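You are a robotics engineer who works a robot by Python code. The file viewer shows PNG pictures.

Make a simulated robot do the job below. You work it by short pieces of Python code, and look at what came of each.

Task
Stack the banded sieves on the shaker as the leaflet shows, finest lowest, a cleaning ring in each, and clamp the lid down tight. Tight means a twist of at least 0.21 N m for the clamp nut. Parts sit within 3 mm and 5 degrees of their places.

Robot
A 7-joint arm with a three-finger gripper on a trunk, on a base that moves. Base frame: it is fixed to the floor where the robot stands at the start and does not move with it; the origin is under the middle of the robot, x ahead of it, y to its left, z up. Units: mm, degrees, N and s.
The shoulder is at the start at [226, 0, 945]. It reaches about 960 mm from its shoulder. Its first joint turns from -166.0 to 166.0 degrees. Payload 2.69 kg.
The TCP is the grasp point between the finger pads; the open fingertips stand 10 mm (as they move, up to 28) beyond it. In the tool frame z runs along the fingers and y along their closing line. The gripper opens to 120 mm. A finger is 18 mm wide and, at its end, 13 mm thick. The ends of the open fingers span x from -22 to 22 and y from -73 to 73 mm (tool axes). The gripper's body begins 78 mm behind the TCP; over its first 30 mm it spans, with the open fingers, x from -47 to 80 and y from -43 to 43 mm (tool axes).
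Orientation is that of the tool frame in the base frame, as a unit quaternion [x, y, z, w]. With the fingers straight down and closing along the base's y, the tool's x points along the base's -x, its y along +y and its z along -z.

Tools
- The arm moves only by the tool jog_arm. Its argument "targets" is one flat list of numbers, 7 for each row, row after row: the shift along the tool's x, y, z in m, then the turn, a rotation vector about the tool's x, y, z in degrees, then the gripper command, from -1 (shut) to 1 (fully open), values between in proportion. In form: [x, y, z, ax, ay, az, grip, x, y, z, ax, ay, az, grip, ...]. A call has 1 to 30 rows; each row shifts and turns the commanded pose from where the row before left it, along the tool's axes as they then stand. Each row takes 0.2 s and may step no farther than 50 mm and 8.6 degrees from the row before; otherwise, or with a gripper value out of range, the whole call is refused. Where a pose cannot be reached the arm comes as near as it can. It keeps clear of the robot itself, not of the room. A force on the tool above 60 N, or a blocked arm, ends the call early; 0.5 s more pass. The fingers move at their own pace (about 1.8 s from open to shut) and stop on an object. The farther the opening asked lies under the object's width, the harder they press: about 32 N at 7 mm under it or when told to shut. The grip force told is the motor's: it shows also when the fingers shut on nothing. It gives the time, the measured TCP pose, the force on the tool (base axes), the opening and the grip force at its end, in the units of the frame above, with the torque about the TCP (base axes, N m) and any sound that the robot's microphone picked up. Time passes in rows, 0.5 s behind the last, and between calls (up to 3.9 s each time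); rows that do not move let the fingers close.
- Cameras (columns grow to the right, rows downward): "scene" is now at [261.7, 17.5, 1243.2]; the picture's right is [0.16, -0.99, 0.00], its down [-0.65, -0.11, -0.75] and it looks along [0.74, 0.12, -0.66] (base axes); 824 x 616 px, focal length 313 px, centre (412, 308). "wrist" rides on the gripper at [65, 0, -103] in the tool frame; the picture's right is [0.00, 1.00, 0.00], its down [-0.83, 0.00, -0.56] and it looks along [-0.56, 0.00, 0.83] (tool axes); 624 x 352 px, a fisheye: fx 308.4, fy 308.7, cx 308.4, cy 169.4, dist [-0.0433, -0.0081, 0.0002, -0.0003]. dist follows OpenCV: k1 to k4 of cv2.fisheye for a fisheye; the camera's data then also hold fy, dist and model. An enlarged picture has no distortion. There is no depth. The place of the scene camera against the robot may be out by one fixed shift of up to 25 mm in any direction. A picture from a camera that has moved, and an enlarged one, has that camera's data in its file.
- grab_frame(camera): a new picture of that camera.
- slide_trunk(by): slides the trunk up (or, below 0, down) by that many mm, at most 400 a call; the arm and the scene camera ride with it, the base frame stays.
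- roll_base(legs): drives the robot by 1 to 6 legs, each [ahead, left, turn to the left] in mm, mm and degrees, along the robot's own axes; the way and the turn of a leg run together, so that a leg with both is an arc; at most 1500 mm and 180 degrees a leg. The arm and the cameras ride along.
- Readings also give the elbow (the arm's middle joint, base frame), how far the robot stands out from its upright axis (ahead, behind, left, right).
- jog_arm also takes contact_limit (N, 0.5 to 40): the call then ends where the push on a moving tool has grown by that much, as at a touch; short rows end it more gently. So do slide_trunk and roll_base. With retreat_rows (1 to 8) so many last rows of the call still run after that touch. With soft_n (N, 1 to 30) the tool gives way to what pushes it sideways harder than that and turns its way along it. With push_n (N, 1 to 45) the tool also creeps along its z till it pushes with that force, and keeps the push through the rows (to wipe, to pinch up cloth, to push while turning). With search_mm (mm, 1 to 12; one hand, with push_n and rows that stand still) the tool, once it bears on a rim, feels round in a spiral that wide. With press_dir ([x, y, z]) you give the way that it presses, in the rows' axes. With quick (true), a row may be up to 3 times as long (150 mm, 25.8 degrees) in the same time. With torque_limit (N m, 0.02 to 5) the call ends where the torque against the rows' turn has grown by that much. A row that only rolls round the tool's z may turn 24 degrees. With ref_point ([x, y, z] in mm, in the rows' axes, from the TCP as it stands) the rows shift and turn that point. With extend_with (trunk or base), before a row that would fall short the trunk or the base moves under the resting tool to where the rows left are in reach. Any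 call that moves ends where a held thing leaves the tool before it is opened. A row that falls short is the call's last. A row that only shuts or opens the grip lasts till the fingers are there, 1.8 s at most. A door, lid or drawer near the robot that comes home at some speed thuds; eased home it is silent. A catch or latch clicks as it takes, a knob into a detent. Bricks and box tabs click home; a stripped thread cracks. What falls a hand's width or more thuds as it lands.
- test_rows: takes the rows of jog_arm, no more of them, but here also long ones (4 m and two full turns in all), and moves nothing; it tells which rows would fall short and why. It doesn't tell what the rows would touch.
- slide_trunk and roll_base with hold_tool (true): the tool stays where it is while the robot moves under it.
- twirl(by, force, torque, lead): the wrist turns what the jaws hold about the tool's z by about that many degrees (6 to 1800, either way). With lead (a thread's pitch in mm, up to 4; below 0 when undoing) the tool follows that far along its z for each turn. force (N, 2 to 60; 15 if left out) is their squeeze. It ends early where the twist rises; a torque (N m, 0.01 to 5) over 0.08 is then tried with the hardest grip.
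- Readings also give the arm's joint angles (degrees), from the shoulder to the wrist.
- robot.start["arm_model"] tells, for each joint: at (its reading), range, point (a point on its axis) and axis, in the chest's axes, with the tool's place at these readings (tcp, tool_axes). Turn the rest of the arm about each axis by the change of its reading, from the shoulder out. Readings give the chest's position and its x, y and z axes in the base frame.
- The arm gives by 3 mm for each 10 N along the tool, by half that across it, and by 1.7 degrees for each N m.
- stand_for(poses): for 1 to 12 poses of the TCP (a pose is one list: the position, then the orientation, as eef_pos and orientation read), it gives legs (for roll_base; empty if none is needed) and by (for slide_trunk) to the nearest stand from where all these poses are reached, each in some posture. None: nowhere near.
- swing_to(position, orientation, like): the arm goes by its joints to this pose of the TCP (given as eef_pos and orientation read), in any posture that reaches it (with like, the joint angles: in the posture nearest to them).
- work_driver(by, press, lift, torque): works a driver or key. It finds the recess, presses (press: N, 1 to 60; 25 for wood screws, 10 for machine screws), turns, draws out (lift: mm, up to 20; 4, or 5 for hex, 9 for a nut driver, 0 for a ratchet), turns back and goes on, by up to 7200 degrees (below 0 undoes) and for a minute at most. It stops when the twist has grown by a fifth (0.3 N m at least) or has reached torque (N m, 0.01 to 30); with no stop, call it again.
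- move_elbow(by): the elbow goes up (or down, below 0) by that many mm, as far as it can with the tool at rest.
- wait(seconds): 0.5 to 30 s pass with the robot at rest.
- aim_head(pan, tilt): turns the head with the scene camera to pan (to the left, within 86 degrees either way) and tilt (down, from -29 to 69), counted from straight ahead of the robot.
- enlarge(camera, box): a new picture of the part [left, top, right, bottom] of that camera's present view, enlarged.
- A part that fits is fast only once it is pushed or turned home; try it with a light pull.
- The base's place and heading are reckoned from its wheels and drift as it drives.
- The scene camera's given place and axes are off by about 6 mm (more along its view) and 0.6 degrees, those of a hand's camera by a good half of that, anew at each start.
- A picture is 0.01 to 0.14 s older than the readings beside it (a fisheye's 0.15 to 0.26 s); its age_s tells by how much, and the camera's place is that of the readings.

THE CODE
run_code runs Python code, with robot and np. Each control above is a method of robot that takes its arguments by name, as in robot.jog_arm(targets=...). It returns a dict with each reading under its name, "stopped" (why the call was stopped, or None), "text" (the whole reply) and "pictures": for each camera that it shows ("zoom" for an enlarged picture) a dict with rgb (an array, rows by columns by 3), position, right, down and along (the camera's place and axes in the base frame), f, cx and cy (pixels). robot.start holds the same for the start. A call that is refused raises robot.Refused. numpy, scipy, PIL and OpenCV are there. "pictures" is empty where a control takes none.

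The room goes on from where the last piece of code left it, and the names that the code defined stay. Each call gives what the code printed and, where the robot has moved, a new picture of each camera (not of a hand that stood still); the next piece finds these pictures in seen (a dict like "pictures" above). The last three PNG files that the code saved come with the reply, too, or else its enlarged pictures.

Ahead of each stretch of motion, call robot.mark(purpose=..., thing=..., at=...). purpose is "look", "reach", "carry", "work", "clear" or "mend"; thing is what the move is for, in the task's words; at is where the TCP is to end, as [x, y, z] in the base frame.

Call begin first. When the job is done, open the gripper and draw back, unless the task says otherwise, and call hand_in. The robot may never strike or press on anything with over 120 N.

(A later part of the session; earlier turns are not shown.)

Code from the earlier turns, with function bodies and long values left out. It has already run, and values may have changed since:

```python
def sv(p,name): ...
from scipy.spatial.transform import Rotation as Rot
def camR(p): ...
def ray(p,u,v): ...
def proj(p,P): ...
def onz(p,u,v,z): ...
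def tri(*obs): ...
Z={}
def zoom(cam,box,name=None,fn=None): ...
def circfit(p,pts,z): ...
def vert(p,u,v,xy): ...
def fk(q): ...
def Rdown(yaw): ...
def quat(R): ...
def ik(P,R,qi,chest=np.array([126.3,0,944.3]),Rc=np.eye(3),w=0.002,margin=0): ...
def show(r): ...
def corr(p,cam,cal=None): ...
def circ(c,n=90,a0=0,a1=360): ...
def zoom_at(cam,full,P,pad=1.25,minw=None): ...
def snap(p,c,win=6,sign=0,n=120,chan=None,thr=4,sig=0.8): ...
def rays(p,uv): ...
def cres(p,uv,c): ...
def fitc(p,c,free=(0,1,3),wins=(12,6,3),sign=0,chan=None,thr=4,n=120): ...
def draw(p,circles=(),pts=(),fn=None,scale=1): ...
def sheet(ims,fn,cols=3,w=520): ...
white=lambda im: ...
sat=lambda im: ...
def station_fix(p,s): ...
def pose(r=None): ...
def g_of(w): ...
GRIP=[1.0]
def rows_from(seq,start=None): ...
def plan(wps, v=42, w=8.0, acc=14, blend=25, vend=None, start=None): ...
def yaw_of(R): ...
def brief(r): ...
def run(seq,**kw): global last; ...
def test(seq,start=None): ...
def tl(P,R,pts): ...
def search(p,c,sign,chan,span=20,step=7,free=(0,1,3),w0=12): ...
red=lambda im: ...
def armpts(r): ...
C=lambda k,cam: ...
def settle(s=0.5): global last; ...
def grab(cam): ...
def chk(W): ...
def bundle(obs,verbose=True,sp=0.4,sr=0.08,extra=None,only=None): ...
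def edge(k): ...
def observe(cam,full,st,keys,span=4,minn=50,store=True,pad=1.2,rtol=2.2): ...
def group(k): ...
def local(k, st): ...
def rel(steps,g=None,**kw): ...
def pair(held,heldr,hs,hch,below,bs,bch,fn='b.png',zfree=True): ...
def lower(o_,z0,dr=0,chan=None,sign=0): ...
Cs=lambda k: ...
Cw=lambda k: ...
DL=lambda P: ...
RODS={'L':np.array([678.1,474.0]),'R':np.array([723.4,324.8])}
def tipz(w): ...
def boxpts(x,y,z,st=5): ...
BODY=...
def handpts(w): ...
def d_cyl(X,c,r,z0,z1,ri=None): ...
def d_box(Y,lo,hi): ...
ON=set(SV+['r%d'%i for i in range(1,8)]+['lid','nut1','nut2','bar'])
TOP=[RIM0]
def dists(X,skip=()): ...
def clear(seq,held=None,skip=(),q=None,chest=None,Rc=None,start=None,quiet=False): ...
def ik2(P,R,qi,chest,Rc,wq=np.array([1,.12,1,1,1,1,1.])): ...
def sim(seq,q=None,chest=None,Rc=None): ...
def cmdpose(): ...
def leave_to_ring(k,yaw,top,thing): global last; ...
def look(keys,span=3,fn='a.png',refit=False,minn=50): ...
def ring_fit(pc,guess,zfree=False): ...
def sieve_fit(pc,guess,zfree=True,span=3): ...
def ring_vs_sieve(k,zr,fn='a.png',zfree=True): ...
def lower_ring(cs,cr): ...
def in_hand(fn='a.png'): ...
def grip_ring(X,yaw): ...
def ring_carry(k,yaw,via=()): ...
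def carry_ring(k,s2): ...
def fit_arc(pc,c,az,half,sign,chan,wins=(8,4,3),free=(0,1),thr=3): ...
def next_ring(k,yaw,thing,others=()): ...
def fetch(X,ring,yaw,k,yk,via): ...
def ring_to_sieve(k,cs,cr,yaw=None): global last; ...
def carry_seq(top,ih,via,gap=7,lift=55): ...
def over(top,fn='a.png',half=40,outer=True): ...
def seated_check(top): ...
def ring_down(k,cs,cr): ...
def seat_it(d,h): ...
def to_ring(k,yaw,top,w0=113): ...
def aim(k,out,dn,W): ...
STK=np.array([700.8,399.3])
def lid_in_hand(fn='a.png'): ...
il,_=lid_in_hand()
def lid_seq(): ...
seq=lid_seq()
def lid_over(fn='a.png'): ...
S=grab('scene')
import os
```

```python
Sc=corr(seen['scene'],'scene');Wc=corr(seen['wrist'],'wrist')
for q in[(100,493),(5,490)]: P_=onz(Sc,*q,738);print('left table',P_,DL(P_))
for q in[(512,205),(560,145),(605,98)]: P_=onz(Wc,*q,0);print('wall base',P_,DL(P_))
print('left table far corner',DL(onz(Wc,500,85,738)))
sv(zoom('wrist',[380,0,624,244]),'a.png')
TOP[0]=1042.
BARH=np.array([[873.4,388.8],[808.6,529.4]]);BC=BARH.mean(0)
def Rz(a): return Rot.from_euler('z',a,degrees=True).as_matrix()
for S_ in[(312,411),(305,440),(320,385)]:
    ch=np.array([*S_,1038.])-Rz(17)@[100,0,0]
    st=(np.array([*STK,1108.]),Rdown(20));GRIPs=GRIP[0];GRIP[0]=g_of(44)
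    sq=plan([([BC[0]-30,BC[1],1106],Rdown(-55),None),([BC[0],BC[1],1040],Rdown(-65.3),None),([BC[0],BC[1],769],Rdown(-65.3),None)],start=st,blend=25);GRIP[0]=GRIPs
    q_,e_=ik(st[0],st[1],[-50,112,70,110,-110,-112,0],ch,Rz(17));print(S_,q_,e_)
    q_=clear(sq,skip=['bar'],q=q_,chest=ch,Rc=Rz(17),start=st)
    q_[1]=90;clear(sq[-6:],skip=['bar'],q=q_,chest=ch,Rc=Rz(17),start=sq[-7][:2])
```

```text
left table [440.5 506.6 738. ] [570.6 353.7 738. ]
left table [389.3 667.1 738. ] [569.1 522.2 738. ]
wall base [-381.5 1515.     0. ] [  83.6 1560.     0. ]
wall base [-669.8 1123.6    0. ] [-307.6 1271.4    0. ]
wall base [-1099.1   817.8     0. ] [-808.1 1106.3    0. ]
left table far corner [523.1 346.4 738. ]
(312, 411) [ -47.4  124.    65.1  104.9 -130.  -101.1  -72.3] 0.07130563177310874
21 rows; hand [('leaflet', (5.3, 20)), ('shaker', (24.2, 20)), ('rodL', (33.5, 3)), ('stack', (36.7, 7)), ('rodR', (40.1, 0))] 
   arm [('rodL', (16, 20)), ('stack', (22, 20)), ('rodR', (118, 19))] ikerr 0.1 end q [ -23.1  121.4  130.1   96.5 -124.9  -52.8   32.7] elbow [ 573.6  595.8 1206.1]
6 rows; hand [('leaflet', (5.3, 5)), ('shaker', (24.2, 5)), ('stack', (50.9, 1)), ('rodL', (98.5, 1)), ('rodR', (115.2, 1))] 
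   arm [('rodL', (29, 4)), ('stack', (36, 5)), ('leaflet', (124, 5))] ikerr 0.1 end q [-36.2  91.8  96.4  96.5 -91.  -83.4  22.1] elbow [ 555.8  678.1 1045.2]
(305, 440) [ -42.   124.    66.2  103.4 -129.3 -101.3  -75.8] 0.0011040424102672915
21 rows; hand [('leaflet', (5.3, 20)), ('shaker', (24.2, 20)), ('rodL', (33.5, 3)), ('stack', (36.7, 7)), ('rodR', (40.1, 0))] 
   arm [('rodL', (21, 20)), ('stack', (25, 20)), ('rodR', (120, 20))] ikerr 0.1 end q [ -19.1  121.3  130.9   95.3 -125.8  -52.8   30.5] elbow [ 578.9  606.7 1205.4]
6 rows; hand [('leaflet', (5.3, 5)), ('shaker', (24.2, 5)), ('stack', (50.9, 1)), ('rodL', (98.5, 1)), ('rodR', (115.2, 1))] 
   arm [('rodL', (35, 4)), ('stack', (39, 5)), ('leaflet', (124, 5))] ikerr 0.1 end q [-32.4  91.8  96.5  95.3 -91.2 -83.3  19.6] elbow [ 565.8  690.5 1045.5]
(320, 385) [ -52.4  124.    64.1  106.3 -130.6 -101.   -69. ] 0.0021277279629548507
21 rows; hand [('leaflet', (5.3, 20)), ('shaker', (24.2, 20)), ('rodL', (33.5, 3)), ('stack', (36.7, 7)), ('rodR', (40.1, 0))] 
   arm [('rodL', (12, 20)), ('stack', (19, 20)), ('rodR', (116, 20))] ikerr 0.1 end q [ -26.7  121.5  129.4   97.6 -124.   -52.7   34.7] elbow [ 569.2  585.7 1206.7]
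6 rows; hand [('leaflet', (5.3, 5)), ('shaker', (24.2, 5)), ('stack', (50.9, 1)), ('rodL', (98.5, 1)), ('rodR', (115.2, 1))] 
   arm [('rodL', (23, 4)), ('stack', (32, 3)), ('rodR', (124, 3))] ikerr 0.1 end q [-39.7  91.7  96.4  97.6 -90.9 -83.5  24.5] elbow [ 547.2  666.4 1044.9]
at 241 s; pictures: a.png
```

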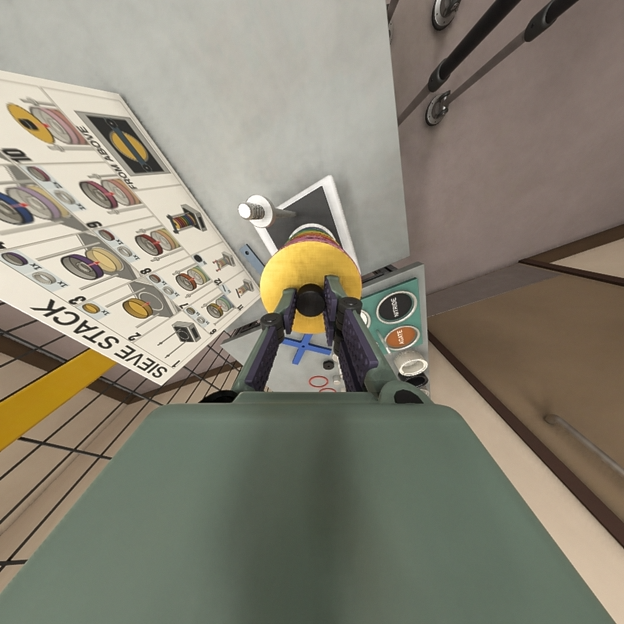

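```python
a_,b_=Cw('w1bar'),Cs('s1seat')
c1=tri((a_,105,388),(b_,700,68))[0];c2=tri((a_,82,346),(b_,703,104))[0];c3=tri((a_,541,243),(b_,230,152))[0]
print('corners',c1,c2,c3,'width',np.linalg.norm(c1-c2),'len',np.linalg.norm(c1-c3),'dir',np.degrees(np.arctan2(*(c3-c1)[[1,0]])))
print('bottom',vert(b_,703,123,c2[:2]))
pc=corr(Z['wbar_b'],'wrist');cc,uv,e=search(pc,[873.4,388.8,749,4.8],1,lambda im:im.mean(2),span=4,step=2,w0=6);print('hole',cc,len(uv),e);draw(pc,[cc],uv,'a.png')
bd=(BARH[1]-BARH[0])/np.linalg.norm(BARH[1]-BARH[0]);GP=BC+27*bd
for S_ in[(305,440),(290,490)]:
    ch=np.array([*S_,1038.])-Rz(17)@[100,0,0]
    st=(np.array([*STK,1108.]),Rdown(50));GRIPs=GRIP[0];GRIP[0]=g_of(40)
    sq=plan([([GP[0]-15,GP[1]-5,1104],Rdown(-35),None),([GP[0],GP[1],1010],Rdown(-65.3),None),([GP[0],GP[1],769],Rdown(-65.3),None)],start=st,blend=25);GRIP[0]=GRIPs
    q_,e_=ik2(st[0],st[1],[-45,112,70,100,-110,-112,-90],ch,Rz(17));print(S_,q_,e_)
    q_=clear(sq,skip=['bar'],q=q_,chest=ch,Rc=Rz(17),start=st)
```

```text
corners [893.  378.7 746.9] [873.  369.1 744.7] [814.4 552.1 747.3] width 22.31267581521816 len 190.36532666358738 dir 114.37105390592873
bottom [871.8 370.7 735.1]
hole [872.4 389.  749.    5. ] 120 0.12884421517895261
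(305, 440) [ -35.1  112.2   59.   103.4 -121.1 -112.1 -113.8] 0.0006011171061324804
23 rows; hand [('leaflet', (10.7, 22)), ('shaker', (22.6, 20)), ('rodL', (34.9, 4)), ('stack', (36.0, 6)), ('rodR', (44.1, 0))] 
   arm [('rodL', (37, 22)), ('stack', (46, 22)), ('leaflet', (128, 22))] ikerr 0.2 end q [ -31.3  109.9  114.1   97.6 -108.5  -64.9   24.4] elbow [ 557.6  674.7 1147.2]
(290, 490) [ -26.   112.3   61.    99.3 -118.9 -112.4 -118. ] 0.026230257579874464
23 rows; hand [('leaflet', (10.7, 22)), ('shaker', (22.6, 20)), ('rodL', (34.9, 4)), ('stack', (36.0, 6)), ('rodR', (44.1, 0))] 
   arm [('rodL', (45, 22)), ('stack', (50, 21)), ('leaflet', (128, 22))] ikerr 0.2 end q [ -24.   110.   115.2   94.5 -110.   -64.8   20.9] elbow [ 570.   691.4 1147. ]
at 241 s; pictures: a.png
```

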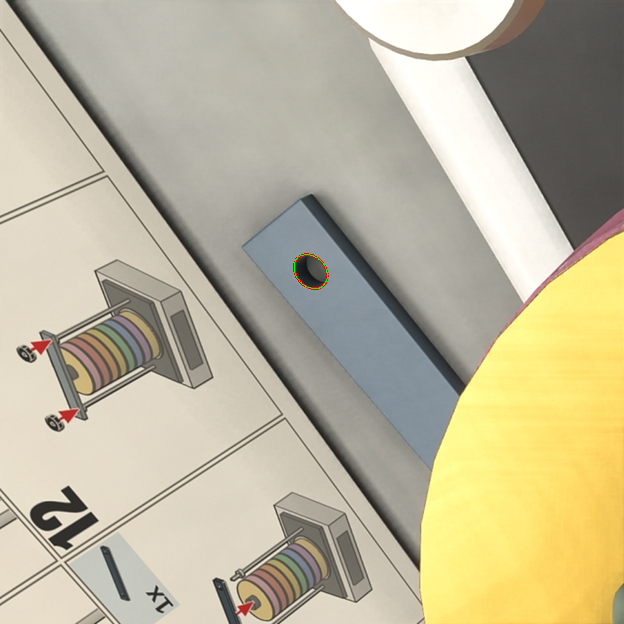

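```python
P,R=cmdpose();robot.mark(purpose='clear',thing='lid',at=[*STK,1108])
GRIP[0]=g_of(40)
seq=[(P,R,g_of(40))]+plan([([P[0],P[1],1075],Rdown(76),None,20),([P[0],P[1],1108],Rdown(50),None)],start=(P,R),blend=10)
t=robot.test_rows(targets=rows_from(seq,(P,R)))['text'];print(t);assert t.startswith('every')
last=robot.jog_arm(targets=rows_from(seq,(P,R)));brief(last)
robot.mark(purpose='reach',thing='clamp bar',at=[*GP,769])
last=robot.roll_base(legs=[[21,501,7]],hold_tool=True);brief(last);print(last['robot x, y, heading'])
brief(settle())
```

```text
every row is in reach
t 243.7 P [ 702.9  397.4 1107.5] yaw 50.2 zaxis [-0.01, -0.26] w 40.0 gf 0.0 F [-0.2, -0.8, -0.4] T [0.01, 0.03, 0.0] 
  q [-84.9, 112.4, 72.0, 66.9, -105.4, -114.4, -29.1] elbow [410.5, 251.8, 1185.2] chest [309.4, -96.4, 1038.4] stopped: None
  >> joints allow a turn about the tool's z of: [200.0, -10.0]
t 245.6 P [ 704.   397.2 1106.2] yaw 50.1 zaxis [-0.15, 0.06] w 40.0 gf 0.2 F [-0.5, 0.2, -0.6] T [-0.03, 0.02, -0.03] 
  q [-86.7, 112.5, 68.9, 79.3, -109.9, -113.5, -40.1] elbow [390.0, 309.9, 1186.9] chest [301.3, -39.4, 1039.0] stopped: None
  >> cut short: leg 1
[177.1, -63.5, 10.8]
t 246.1 P [ 703.5  397.4 1106.5] yaw 50.1 zaxis [-0.15, 0.06] w 40.0 gf 0.2 F [-0.8, 0.1, -0.9] T [0.0, -0.02, -0.02] 
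  q [-86.7, 112.5, 68.9, 79.2, -109.9, -113.6, -40.1] elbow [390.0, 309.9, 1186.9] chest [301.0, -39.3, 1039.0] stopped: None
  >> mean force: [0.06, 0.42, -0.38]
at 246 s; pictures: scene, wrist
```

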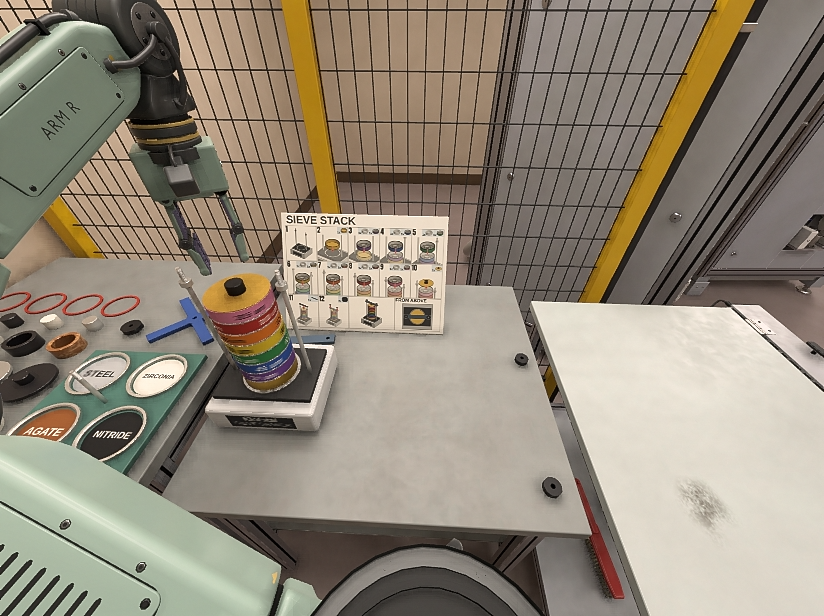

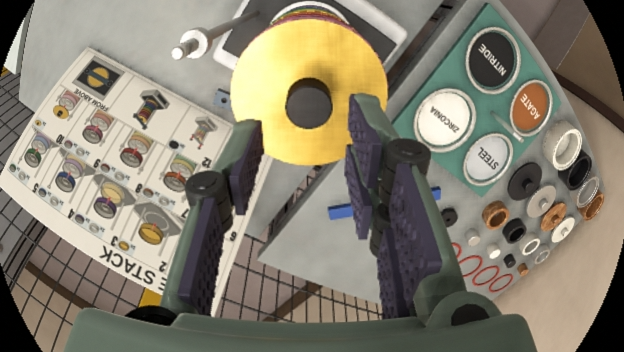

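```python
P,R=pose();hd=last['robot x, y, heading'][2];SH=np.array(last['chest position'])+Rz(hd)@[100,0,0];print(SH)
def reach_txt(Pt,Rt):
    mid=np.array([Pt[0],Pt[1],1060.])
    return robot.test_rows(targets=rows_from([(np.array([P[0],P[1],1060.]),R,0),(mid,Rt,0),(np.array(Pt,float),Rt,0)]))['text']
for r_,az in[(520,47),(400,47),(400,0),(520,0),(600,20)]:
    Pt=SH+Rz(hd+az)@[r_,0,0];Pt[2]=1160
    print(r_,az,reach_txt(Pt,Rdown(hd+az-30)).replace('\n',' | '))
```

```text
[ 399.2  -20.6 1039. ]
520 47 would fall short: row 3 (row 3: the arm would meet the robot's body; short by 44.0 mm and 0.0 degrees; another posture of the arm reaches the last pose; with extend_with the robot looks for a place from which the rows are in reach)
400 47 would fall short: row 3 (row 3: the arm would meet the robot's body; short by 37.0 mm and 0.0 degrees; another posture of the arm reaches the last pose; with extend_with the robot looks for a place from which the rows are in reach)
400 0 every row is in reach
520 0 every row is in reach
600 20 every row is in reach
at 246 s; pictures: scene, wrist
```

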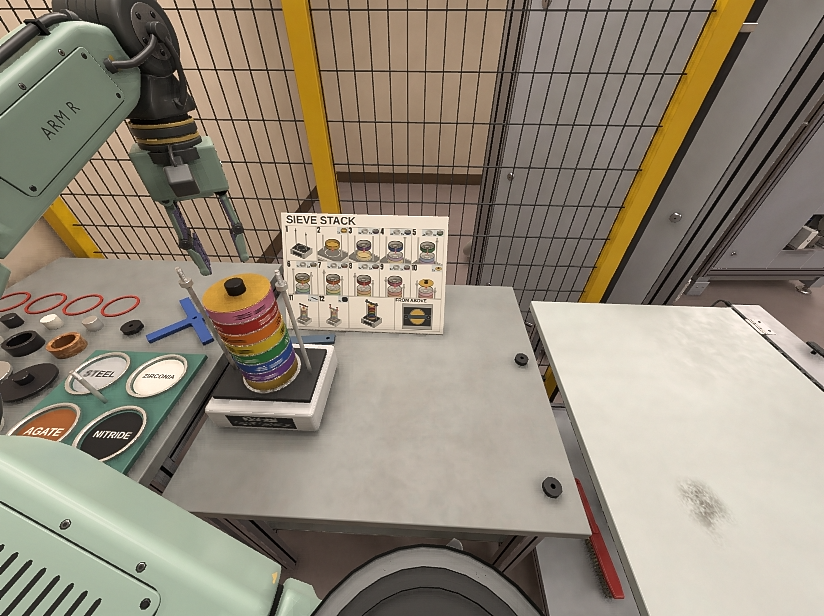

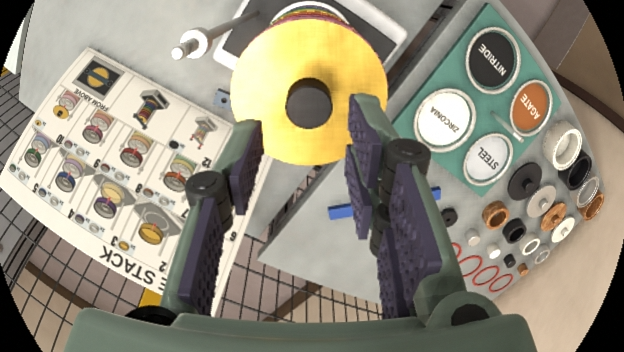

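```python
seq=plan([([P[0],P[1],1091],Rdown(15),None)]);clear(seq);r=run(seq)
cen=np.array(last['chest position'][:2])-126*np.array([np.cos(np.radians(hd)),np.sin(np.radians(hd))])
def leg(to,h2):
    hd=last['robot x, y, heading'][2];cen=np.array(last['chest position'])-Rz(hd)@[126,0,0]
    d=Rz(-(hd+h2)/2)@np.r_[np.array(to)-cen[:2],0];a=np.radians(h2-hd)/2;k=a/np.sin(a) if abs(a)>1e-6 else 1
    return [float(d[0]*k),float(d[1]*k),float(h2-hd)]
lg=leg((89,374),17);print(lg)
last=robot.roll_base(legs=[lg],hold_tool=True);brief(last);print(last['robot x, y, heading'])
brief(settle())
```

```text
7 rows; hand [('stack', (21.0, 6)), ('rodR', (36.0, 3)), ('rodL', (37.7, 1)), ('shaker', (241.0, 6)), ('leaflet', (305.3, 6))] 
   arm [('stack', (191, 6)), ('rodL', (201, 6)), ('rodR', (202, 6))] ikerr 0.0 end q [ -88.   112.2   70.7   81.5 -110.6 -111.    -5.4] elbow [ 382.   309.6 1185.9]
t 247.8 P [ 702.   397.7 1093. ] yaw 14.9 zaxis [-0.01, 0.11] w 40.0 gf 0.1 F [-0.4, 0.4, 0.3] T [-0.01, -0.01, 0.02] 
  q [-87.2, 110.7, 68.7, 81.2, -108.7, -113.0, -5.8] elbow [386.3, 311.9, 1178.3] chest [301.0, -39.3, 1038.7] stopped: None
  >> joints allow a turn about the tool's z of: [170.0, -20.0]
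[19.31940079283721, 445.5288761550014, 6.199999999999999]
t 250.6 P [ 701.5  398.2 1093.2] yaw 14.9 zaxis [0.1, 0.13] w 40.0 gf 0.0 F [-0.2, 0.2, 0.4] T [0.0, 0.0, -0.04] 
  q [-85.8, 112.6, 65.2, 96.1, -116.7, -110.0, -22.8] elbow [368.1, 413.1, 1191.5] chest [284.0, 63.8, 1038.1] stopped: None
  >> cut short: leg 1
[162.6, 36.1, 12.2]
t 251.1 P [ 702.2  398.9 1093.8] yaw 14.9 zaxis [0.1, 0.13] w 40.0 gf 0.1 F [0.0, -0.5, 0.2] T [0.02, 0.01, -0.02] 
  q [-85.8, 112.6, 65.2, 96.1, -116.6, -110.1, -22.7] elbow [368.1, 413.1, 1191.5] chest [283.8, 64.0, 1038.1] stopped: None
  >> mean force: [0.05, 0.5, 0.09]
at 251 s; pictures: scene, wrist
```

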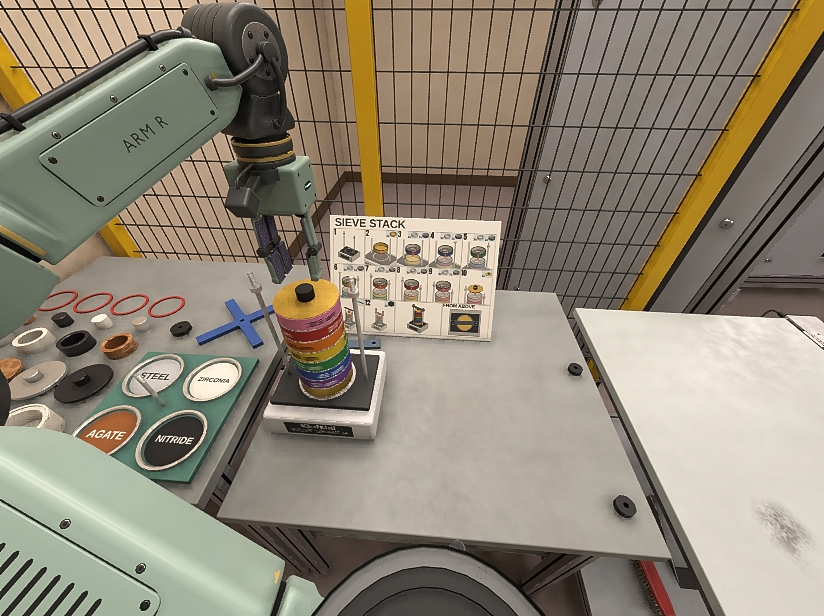

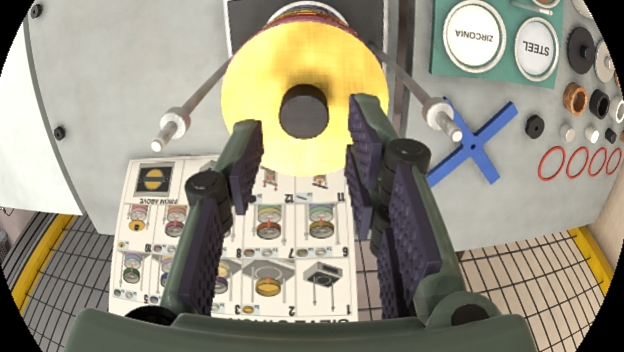

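```python
W=grab('wrist');ims=[]
def rod_fit(W,k,show=None):
    p=zoom_at('wrist',W,np.r_[circ([*RODS[k],1042.3,11]),circ([*RODS[k],1066,5])],pad=1.1);pc=corr(p,'wrist')
    cc,uv,e=search(pc,[*RODS[k],1042.3,10.2],-1,white,span=3,step=1.5,w0=8)
    ct,uvt,et=search(pc,[cc[0],cc[1],1066.2,3.1],-1,white,span=1,step=1,w0=6)
    print(k,'collar',cc,len(uv),round(e,2),'tip',ct,len(uvt),round(et,2))
    if show is not None: show.append(draw(pc,[cc,ct],np.r_[uv,uvt]))
    return cc,ct
rl_=rod_fit(W,'L',ims);rr_=rod_fit(W,'R',ims);sheet(ims,'a.png',2,700)
d=rl_[0][:2]-rr_[0][:2];print(np.linalg.norm(d),np.degrees(np.arctan2(d[1],d[0])),(rl_[0][:2]+rr_[0][:2])/2)
seq=plan([([GP[0],GP[1],1095],Rdown(-65.3),None)]);clear(seq);test(seq)
```

```text
L collar [ 680.9  473.3 1042.3   10.3] 35 0.55 tip [ 679.5  472.2 1066.2    3. ] 120 0.18
R collar [ 725.5  323.2 1042.3    8.5] 104 0.19 tip [ 725.6  323.1 1066.2    3. ] 120 0.13
156.59472593217487 106.54074788350273 [703.2 398.2]
13 rows; hand [('stack', (23.7, 0)), ('rodL', (31.3, 2)), ('rodR', (39.3, 0)), ('leaflet', (167.9, 12)), ('shaker', (243.7, 0))] 
   arm [('rodL', (127, 12)), ('stack', (128, 12)), ('rodR', (161, 12))] ikerr 0.1 end q [ -60.2  112.3   76.2   56.7 -102.3 -113.1   75.8] elbow [ 513.3  389.7 1182.3]
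13 rows: every row is in reach
at 251 s; pictures: scene, wrist, a.png
```

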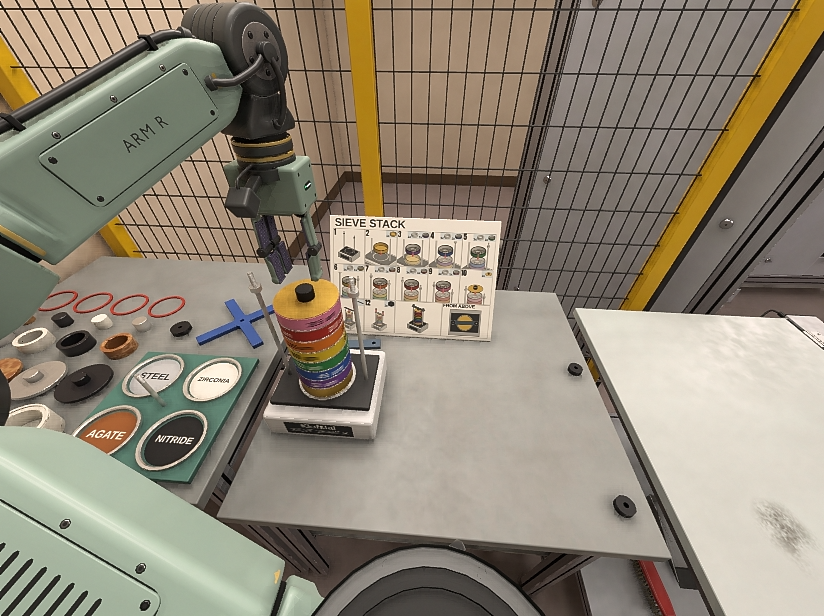

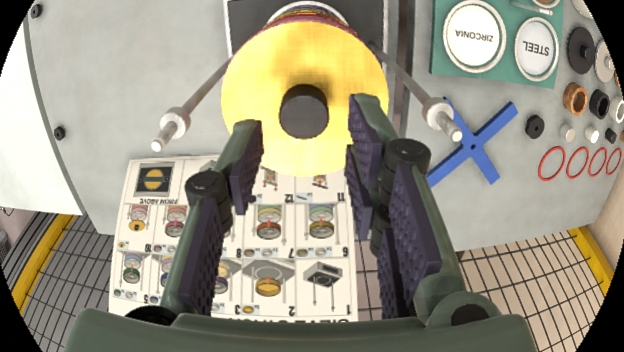

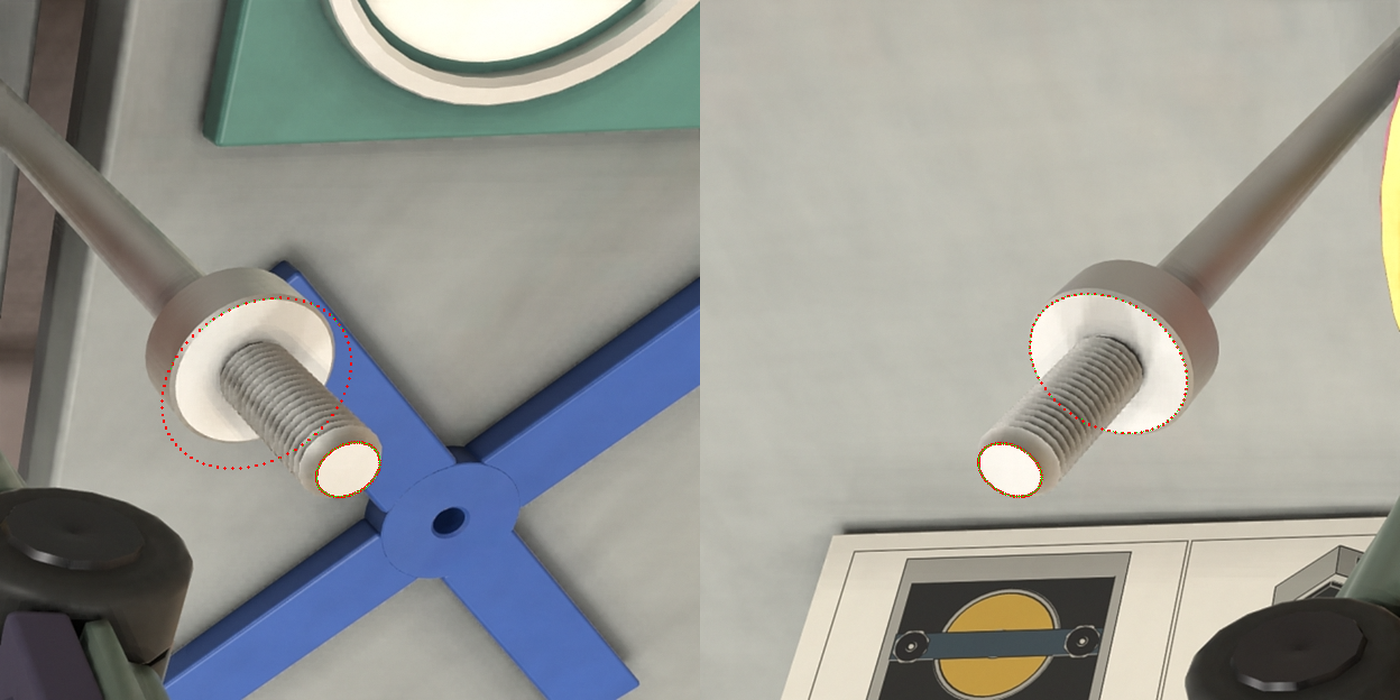

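```python
RODS={'L':np.array([679.5,472.2]),'R':np.array([725.6,323.1])};STK=(RODS['L']+RODS['R'])/2
r=run(seq)
lg=leg((89,374),17);print(lg)
last=robot.roll_base(legs=[lg],hold_tool=True);brief(last);print(last['robot x, y, heading'])
brief(settle())
```

```text
t 254.0 P [ 830.   483.3 1096.8] yaw -65.5 zaxis [0.06, 0.1] w 40.0 gf 0.1 F [-0.4, 0.3, 0.3] T [0.01, -0.02, 0.02] 
  q [-59.8, 111.3, 73.9, 56.3, -100.1, -114.6, 76.0] elbow [517.3, 393.1, 1178.6] chest [285.3, 63.7, 1037.1] stopped: None
  >> joints allow a turn about the tool's z of: [90.0, -250.0]
[14.149425681774987, 344.5857975768875, 4.800000000000001]
t 261.6 P [ 832.3  478.9 1096.5] yaw -65.7 zaxis [0.1, -0.06] w 40.0 gf 0.0 F [0.4, 0.2, 0.4] T [0.03, 0.01, -0.03] 
  q [-31.4, 114.9, 73.8, 78.1, -112.4, -109.4, 28.2] elbow [541.2, 660.6, 1196.2] chest [209.8, 411.7, 1038.8] stopped: None
[87.7, 379.5, 16.5]
t 262.1 P [ 832.3  479.4 1096.4] yaw -65.7 zaxis [0.1, -0.06] w 40.0 gf 0.0 F [0.0, 0.1, -0.2] T [0.01, -0.01, 0.04] 
  q [-31.4, 114.9, 73.8, 78.1, -112.4, -109.4, 28.2] elbow [541.2, 660.6, 1196.2] chest [209.8, 411.9, 1038.8] stopped: None
  >> mean force: [-0.3, -0.33, 0.07]
at 262 s; pictures: scene, wrist
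```

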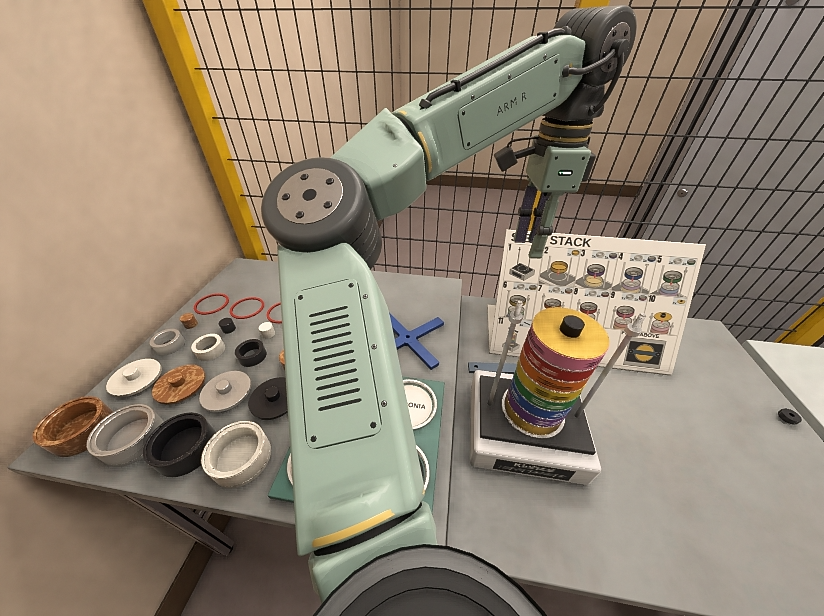

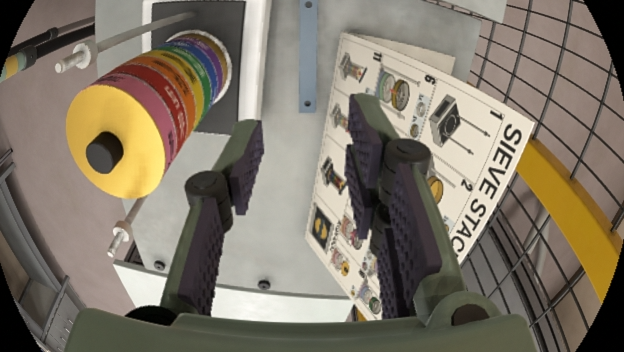

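```python
W=grab('wrist');ims=[];P,R=pose()
def tip_fit(W,k,show=None,span=6):
    p=zoom_at('wrist',W,np.r_[circ([*RODS[k],1042.3,11]),circ([*RODS[k],1066,5])],pad=1.1);pc=corr(p,'wrist')
    cc,uv,e=search(pc,[*RODS[k],1042.3,8.5],-1,white,span=span,step=2,w0=10,free=(0,1))
    ct,uvt,et=search(pc,[cc[0],cc[1],1066.2,3.0],-1,white,span=1,step=1,w0=6,free=(0,1))
    print(k,'collar',cc,len(uv),round(e,2),'tip',ct,len(uvt),round(et,2))
    if show is not None: show.append(draw(pc,[cc,ct],np.r_[uv,uvt]))
    return cc,ct
gray=lambda im:im.mean(2)
def hole_fit(W,c,show=None,span=6,free=(0,1)):
    p=zoom_at('wrist',W,circ([*c[:3],12]),minw=60);pc=corr(p,'wrist')
    cc,uv,e=search(pc,[*c[:3],5.0],1,lambda im:im[...,2],span=span,step=2,w0=8,free=free);print('hole',cc,len(uv),round(e,2))
    if show is not None: show.append(draw(pc,[cc],uv))
    return cc
rl_=tip_fit(W,'L',ims);rr_=tip_fit(W,'R',ims)
h0=hole_fit(W,[*BARH[0],748.6],ims,span=8);h1=hole_fit(W,[*BARH[1],748.6],ims,span=8);sheet(ims,'a.png',2,500)
d=h1[:2]-h0[:2];print(np.linalg.norm(d),np.degrees(np.arctan2(d[1],d[0])),'dn',W['position']-(P+R@np.array([65.3,0,-102.7])))
```

```text
L collar [ 679.4  466.1 1042.3    8.5] 83 0.48 tip [ 678.   465.6 1066.2    3. ] 120 0.08
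R collar [ 723.9  314.3 1042.3    8.5] 85 0.49 tip [ 723.6  313.6 1066.2    3. ] 120 0.08
hole [875.  379.9 748.6   5. ] 120 0.23
hole [812.2 522.7 748.6   5. ] 91 0.65
156.04436502835003 113.73668652110435 dn [-1.6 -0.5  0.6]
at 262 s; pictures: a.png
```

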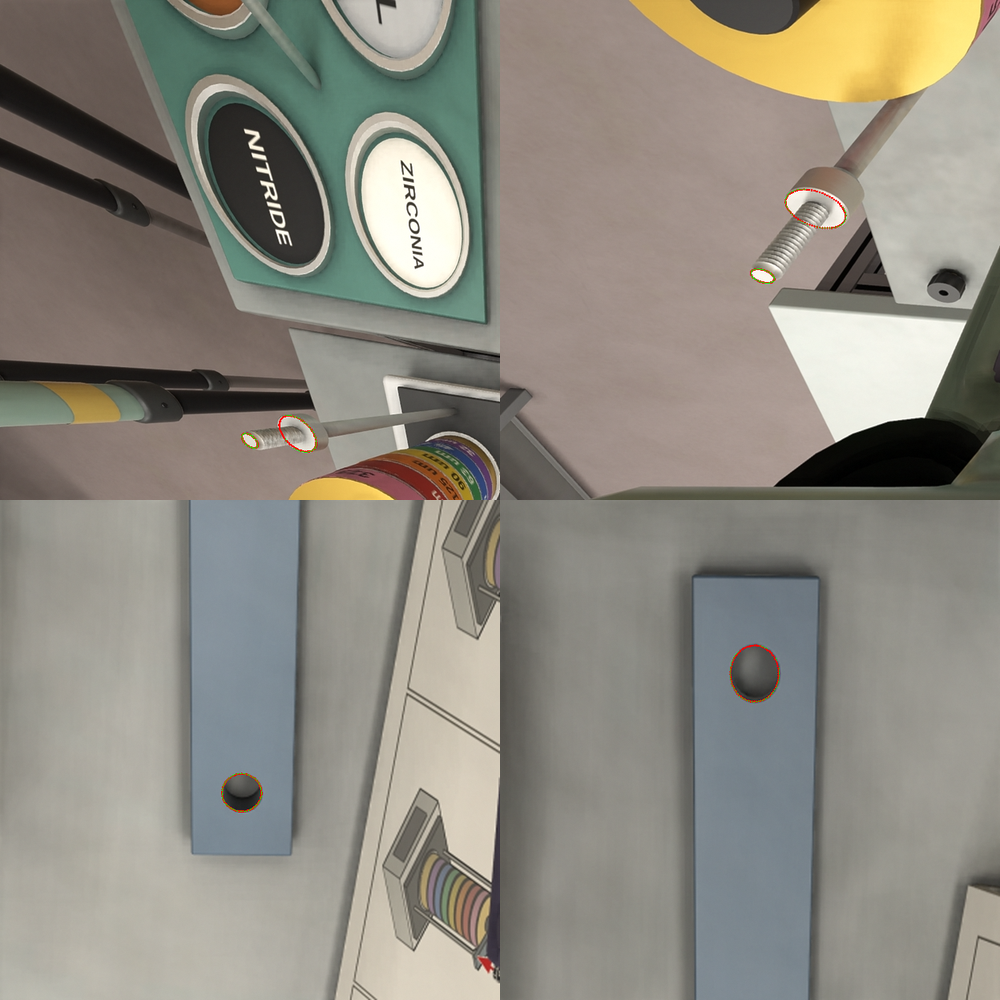

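```python
RODS={'L':np.array([680.1,466.8]),'R':np.array([725.0,317.4])};STK=(RODS['L']+RODS['R'])/2
BARH=np.array([h0[:2],h1[:2]]);BC=BARH.mean(0);bd=(BARH[1]-BARH[0])/156.04;GP=BC+27*bd+[0.8,0.2]
seq=plan([([GP[0],GP[1],805],Rdown(-66.3),g_of(38))]);clear(seq,skip=['bar']);test(seq)
robot.mark(purpose='reach',thing='clamp bar',at=[*GP,769])
r=run(seq);brief(settle())
W=grab('wrist');ims=[];P,R=pose();dn=W['position']-(P+R@np.array([65.3,0,-102.7]))
h0=hole_fit(W,[*BARH[0],748.6],ims,span=4);h1=hole_fit(W,[*BARH[1],748.6],ims,span=4);sheet(ims,'a.png',2,500)
d=h1[:2]-h0[:2];print(np.linalg.norm(d),np.degrees(np.arctan2(d[1],d[0])),'dn',dn)
```

```text
10 rows; hand [('shaker', (25.2, 9)), ('leaflet', (27.1, 9)), ('stack', (54.2, 9)), ('rodL', (92.0, 4)), ('rodR', (127.3, 6))] 
   arm [('rodL', (44, 9)), ('stack', (49, 9)), ('rodR', (140, 8))] ikerr 0.1 end q [ -31.2  113.7  112.5   97.2 -112.8  -66.5   26.4] elbow [ 555.   666.6 1171.2]
10 rows: every row is in reach
t 264.6 P [833.4 476.5 805.5] yaw -66.1 zaxis [-0.07, 0.32] w 38.1 gf 0.0 F [0.2, 0.4, -0.4] T [-0.02, 0.03, -0.04] 
  q [-35.7, 93.6, 92.9, 97.1, -93.2, -86.9, 21.5] elbow [553.2, 703.9, 1060.4] chest [209.9, 411.9, 1039.1] stopped: None
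  >> joints allow a turn about the tool's z of: [150.0, -190.0]
t 265.1 P [833.4 476.5 806. ] yaw -66.1 zaxis [-0.07, 0.32] w 38.1 gf 0.1 F [0.5, 0.8, -0.7] T [0.01, 0.02, 0.02] 
  q [-35.7, 93.6, 92.8, 97.1, -93.2, -86.9, 21.5] elbow [553.2, 703.9, 1060.4] chest [209.8, 411.9, 1039.1] stopped: None
  >> mean force: [-0.27, 0.15, 0.34]
hole [874.9 381.2 748.6   5. ] 106 0.5
hole [812.3 523.5 748.6   5. ] 58 0.55
155.5369903351916 113.72538997946353 dn [-1.   0.8 -0.9]
at 265 s; pictures: scene, wrist, a.png
```

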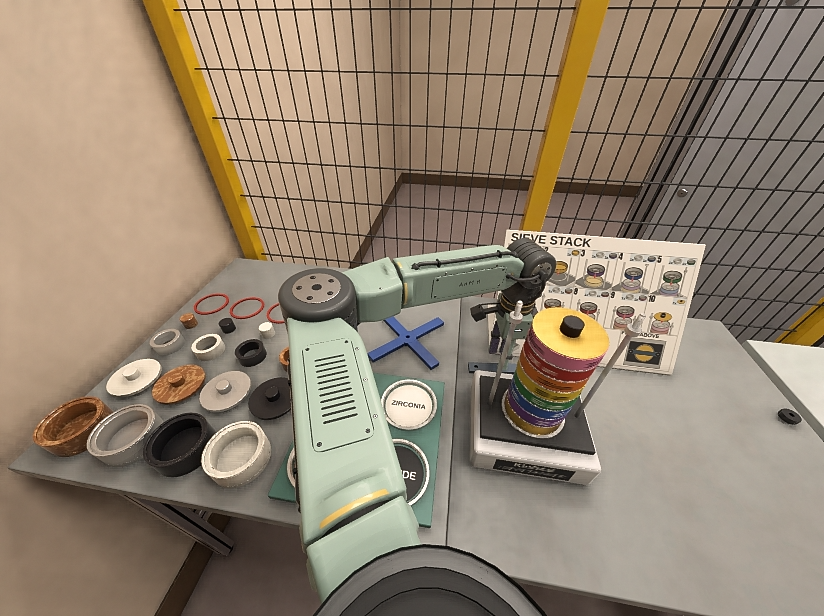

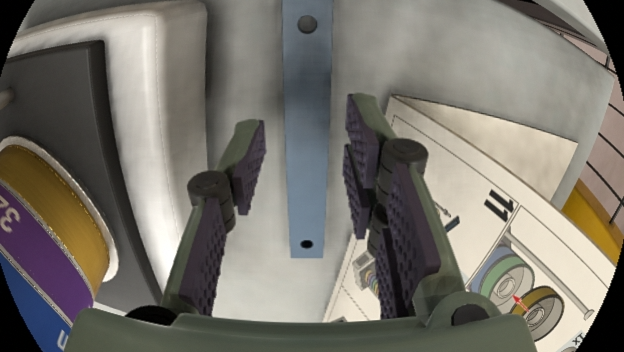

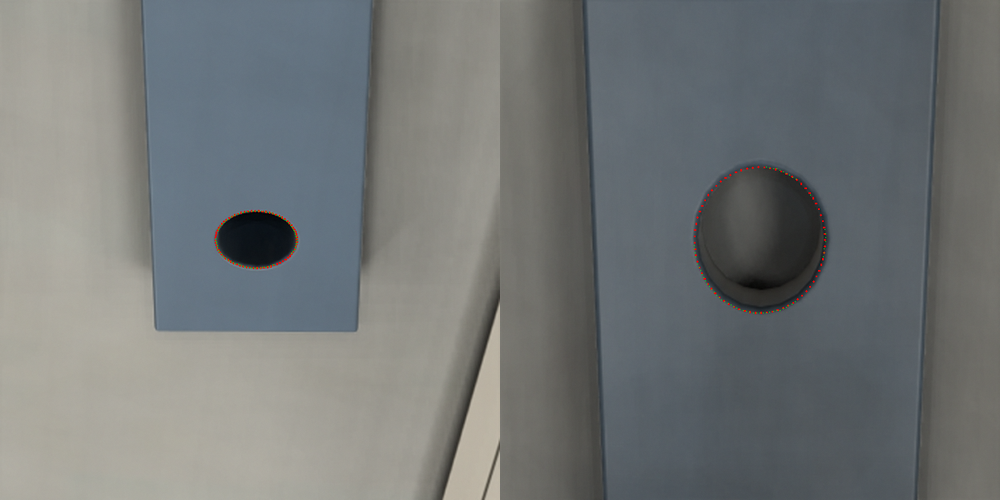

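```python
BARH=np.array([h0[:2],h1[:2]]);BC=BARH.mean(0);bd=(BARH[1]-BARH[0])/np.linalg.norm(BARH[1]-BARH[0])
T=np.array([*(BC+27*bd-dn[:2]),769.3]);Rb=Rdown(-66.3)
r=run(plan([(T,Rb,None,18)]),contact_limit=6)
P,R=pose();r=run([(P,R,g_of(16))]);brief(settle())
def bar_in_hand(fn='a.png'):
    W=grab('wrist');P,R=pose();Pm=W['position']-R@np.array([65.3,0,-102.7]);ims=[]
    a=hole_fit(W,Pm+R@[51,0,20.5],ims,span=4);b=hole_fit(W,Pm+R@[-105,0,20.5],ims,span=4);sheet(ims,fn,2,500)
    print('near',(a[:3]-Pm)@R,'far',(b[:3]-Pm)@R,'len',np.linalg.norm(a[:3]-b[:3]),'dir',np.degrees(np.arctan2(*(a-b)[[1,0]])));return a,b,Pm
a,b,Pm=bar_in_hand()
```

```text
t 267.0 P [835.2 476.4 770.3] yaw -66.5 zaxis [0.03, -0.16] w 38.1 gf 0.2 F [0.2, 0.5, 0.4] T [-0.02, 0.01, 0.0] 
  q [-35.5, 90.4, 95.2, 96.8, -89.9, -84.7, 21.9] elbow [553.8, 705.1, 1037.8] chest [209.8, 411.9, 1039.1] stopped: None
  >> joints allow a turn about the tool's z of: [150.0, -190.0]
t 268.0 P [835.1 476.4 770.1] yaw -66.5 zaxis [0.03, -0.16] w 25.8 gf 30.2 F [1.1, -0.1, 0.2] T [-0.02, 0.02, -0.02] 
  q [-35.5, 90.4, 95.2, 96.8, -89.9, -84.7, 21.9] elbow [553.8, 705.1, 1037.8] chest [209.8, 411.9, 1039.1] stopped: None
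  >> mean force: [0.04, -0.05, 0.06]
  >> joints allow a turn about the tool's z of: [150.0, -190.0]
t 268.5 P [835.1 476.4 770.1] yaw -66.5 zaxis [0.03, -0.16] w 25.8 gf 30.4 F [-1.3, 0.3, -0.3] T [0.01, 0.01, 0.01] 
  q [-35.5, 90.4, 95.2, 96.8, -89.9, -84.7, 21.9] elbow [553.8, 705.1, 1037.8] chest [209.8, 411.9, 1039.1] stopped: None
  >> mean force: [0.18, -0.12, -0.54]
hole [812.3 522.  747.9   5. ] 69 0.59
hole [874.4 380.3 748.4   5. ] 94 0.56
near [51.6 -0.5 20.5] far [-103.2   -0.    20.5] len 154.7589473748734 dir 113.67221363640239
at 269 s; pictures: scene, wrist, a.png
```

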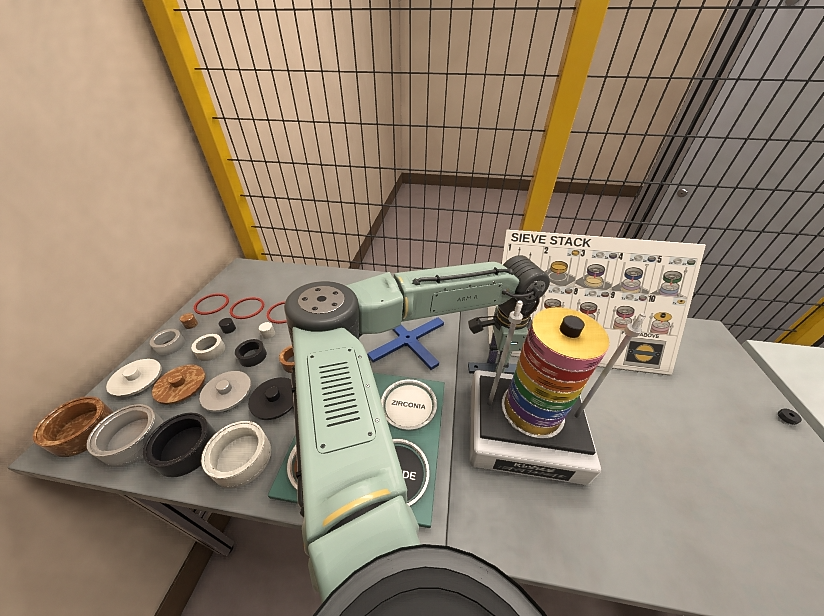

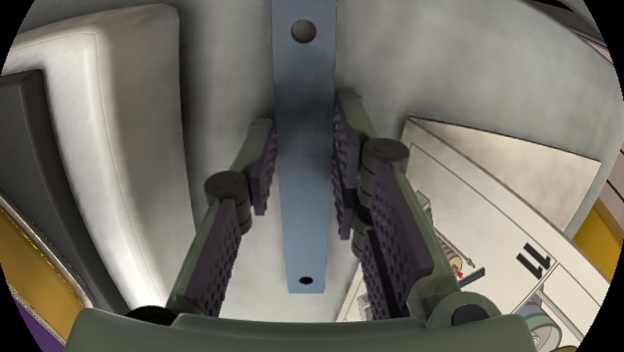

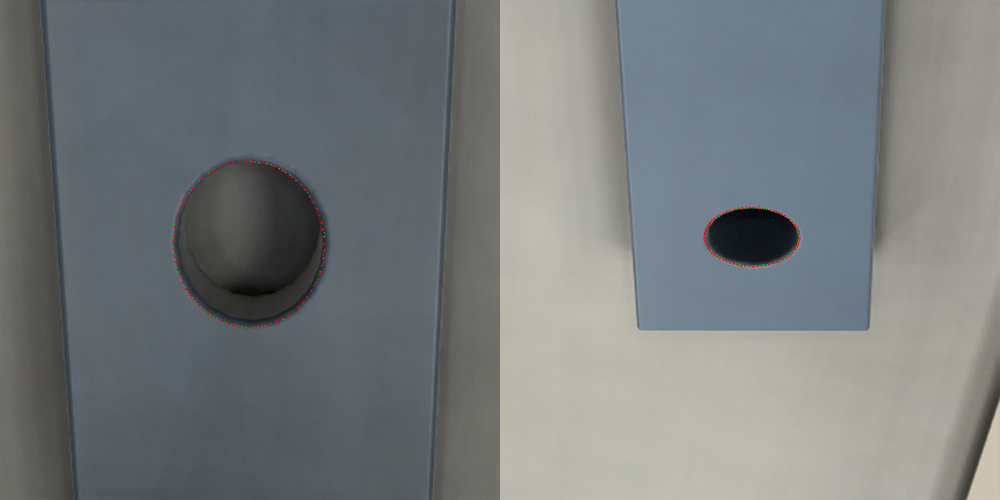

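```python
ON.discard('bar')
rd=(RODS['L']-RODS['R'])/np.linalg.norm(RODS['L']-RODS['R']);ya=np.degrees(np.arctan2(rd[1],rd[0]))-180;rn=np.array([rd[1],-rd[0]])
T=RODS['L']-51.5*rd;print(ya,T,rn)
P,R=pose()
seq=plan([([P[0],P[1],800],R,None,18),([P[0],P[1],1108],Rdown(ya),None,40),([*(T+32*rn),1108],Rdown(ya),None,30)],blend=22,acc=10)
BODY0=BODY.copy();BODY=np.r_[BODY0,boxpts((-122,69),(-13.3,13.3),(21.5,31.5),5)]
clear(seq);test(seq)
robot.mark(purpose='carry',thing='clamp bar',at=[*T,1074])
```

```text
-73.27261269489188 [694.9 417.5] [1.  0.3]
17 rows; hand [('leaflet', (17.7, 0)), ('rodL', (17.7, 16)), ('rodR', (17.7, 16)), ('shaker', (33.5, 0)), ('stack', (34.5, 14))] 
   arm [('rodL', (47, 1)), ('stack', (53, 0)), ('leaflet', (129, 0))] ikerr 0.1 end q [ -36.4  111.    60.1   99.6 -118.  -113.5   15.1] elbow [ 528.6  685.3 1184.6]
17 rows: every row is in reach
at 269 s; pictures: scene, wrist
```

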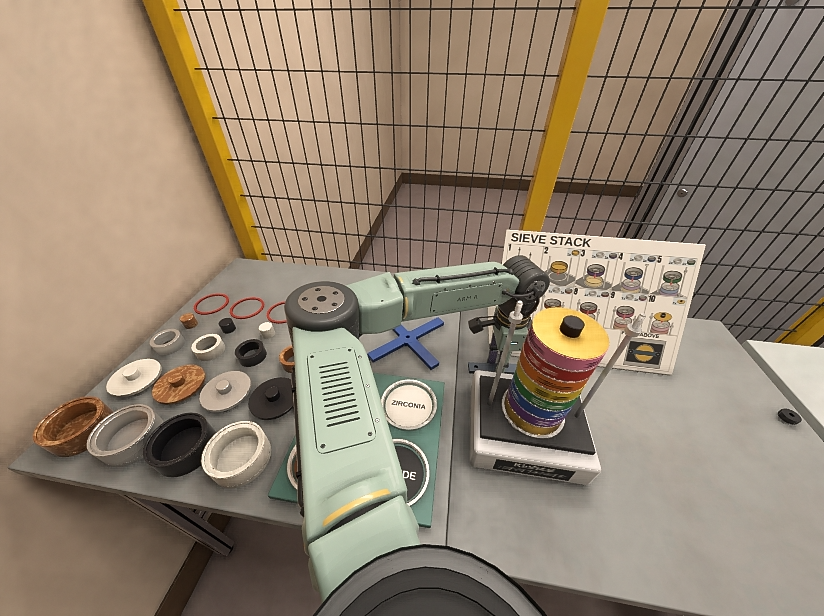

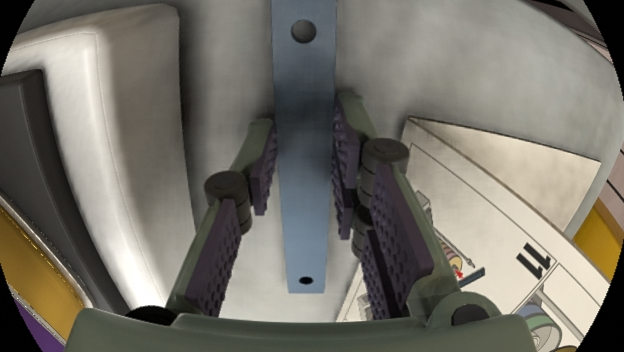

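```python
r=run(seq);brief(settle())
a,b,Pm=bar_in_hand()
W=grab('wrist');ims=[];rl_=tip_fit(W,'L',ims,span=4);rr_=tip_fit(W,'R',ims,span=4);sheet(ims,'b.png',2,500)
```

```text
t 272.4 P [ 723.2  427.2 1110.2] yaw -73.3 zaxis [-0.16, -0.02] w 25.8 gf 30.4 F [-0.1, 1.2, -1.9] T [0.04, -0.04, 0.02] 
  q [-39.7, 116.7, 63.9, 99.5, -122.5, -108.3, 18.4] elbow [507.3, 687.2, 1214.3] chest [209.9, 411.9, 1039.0] stopped: None
  >> joints allow a turn about the tool's z of: [150.0, -190.0]
t 272.9 P [ 723.2  427.2 1109.7] yaw -73.3 zaxis [-0.18, 0.14] w 25.8 gf 30.1 F [0.5, 0.9, -0.8] T [0.0, 0.02, 0.0] 
  q [-39.7, 116.7, 64.0, 99.6, -122.5, -108.2, 18.3] elbow [507.9, 684.4, 1214.4] chest [209.9, 411.9, 1039.0] stopped: None
  >> mean force: [-0.11, -0.04, -1.44]
hole [ 706.7  477.2 1089.5    5. ] 69 0.54
hole [ 752.   328.7 1089.     5. ] 101 0.65
near [51.5 -0.4 20.5] far [-103.8    0.2   20.5] len 155.33061762906402 dir 106.97091112515805
L collar [ 679.6  467.7 1042.3    8.5] 60 0.53 tip [ 679.4  467.5 1066.2    3. ] 120 0.3
R collar [ 725.2  316.3 1042.3    8.5] 100 0.62 tip [ 725.3  315.5 1066.2    3. ] 120 0.14
at 273 s; pictures: scene, wrist, a.png, b.png
```

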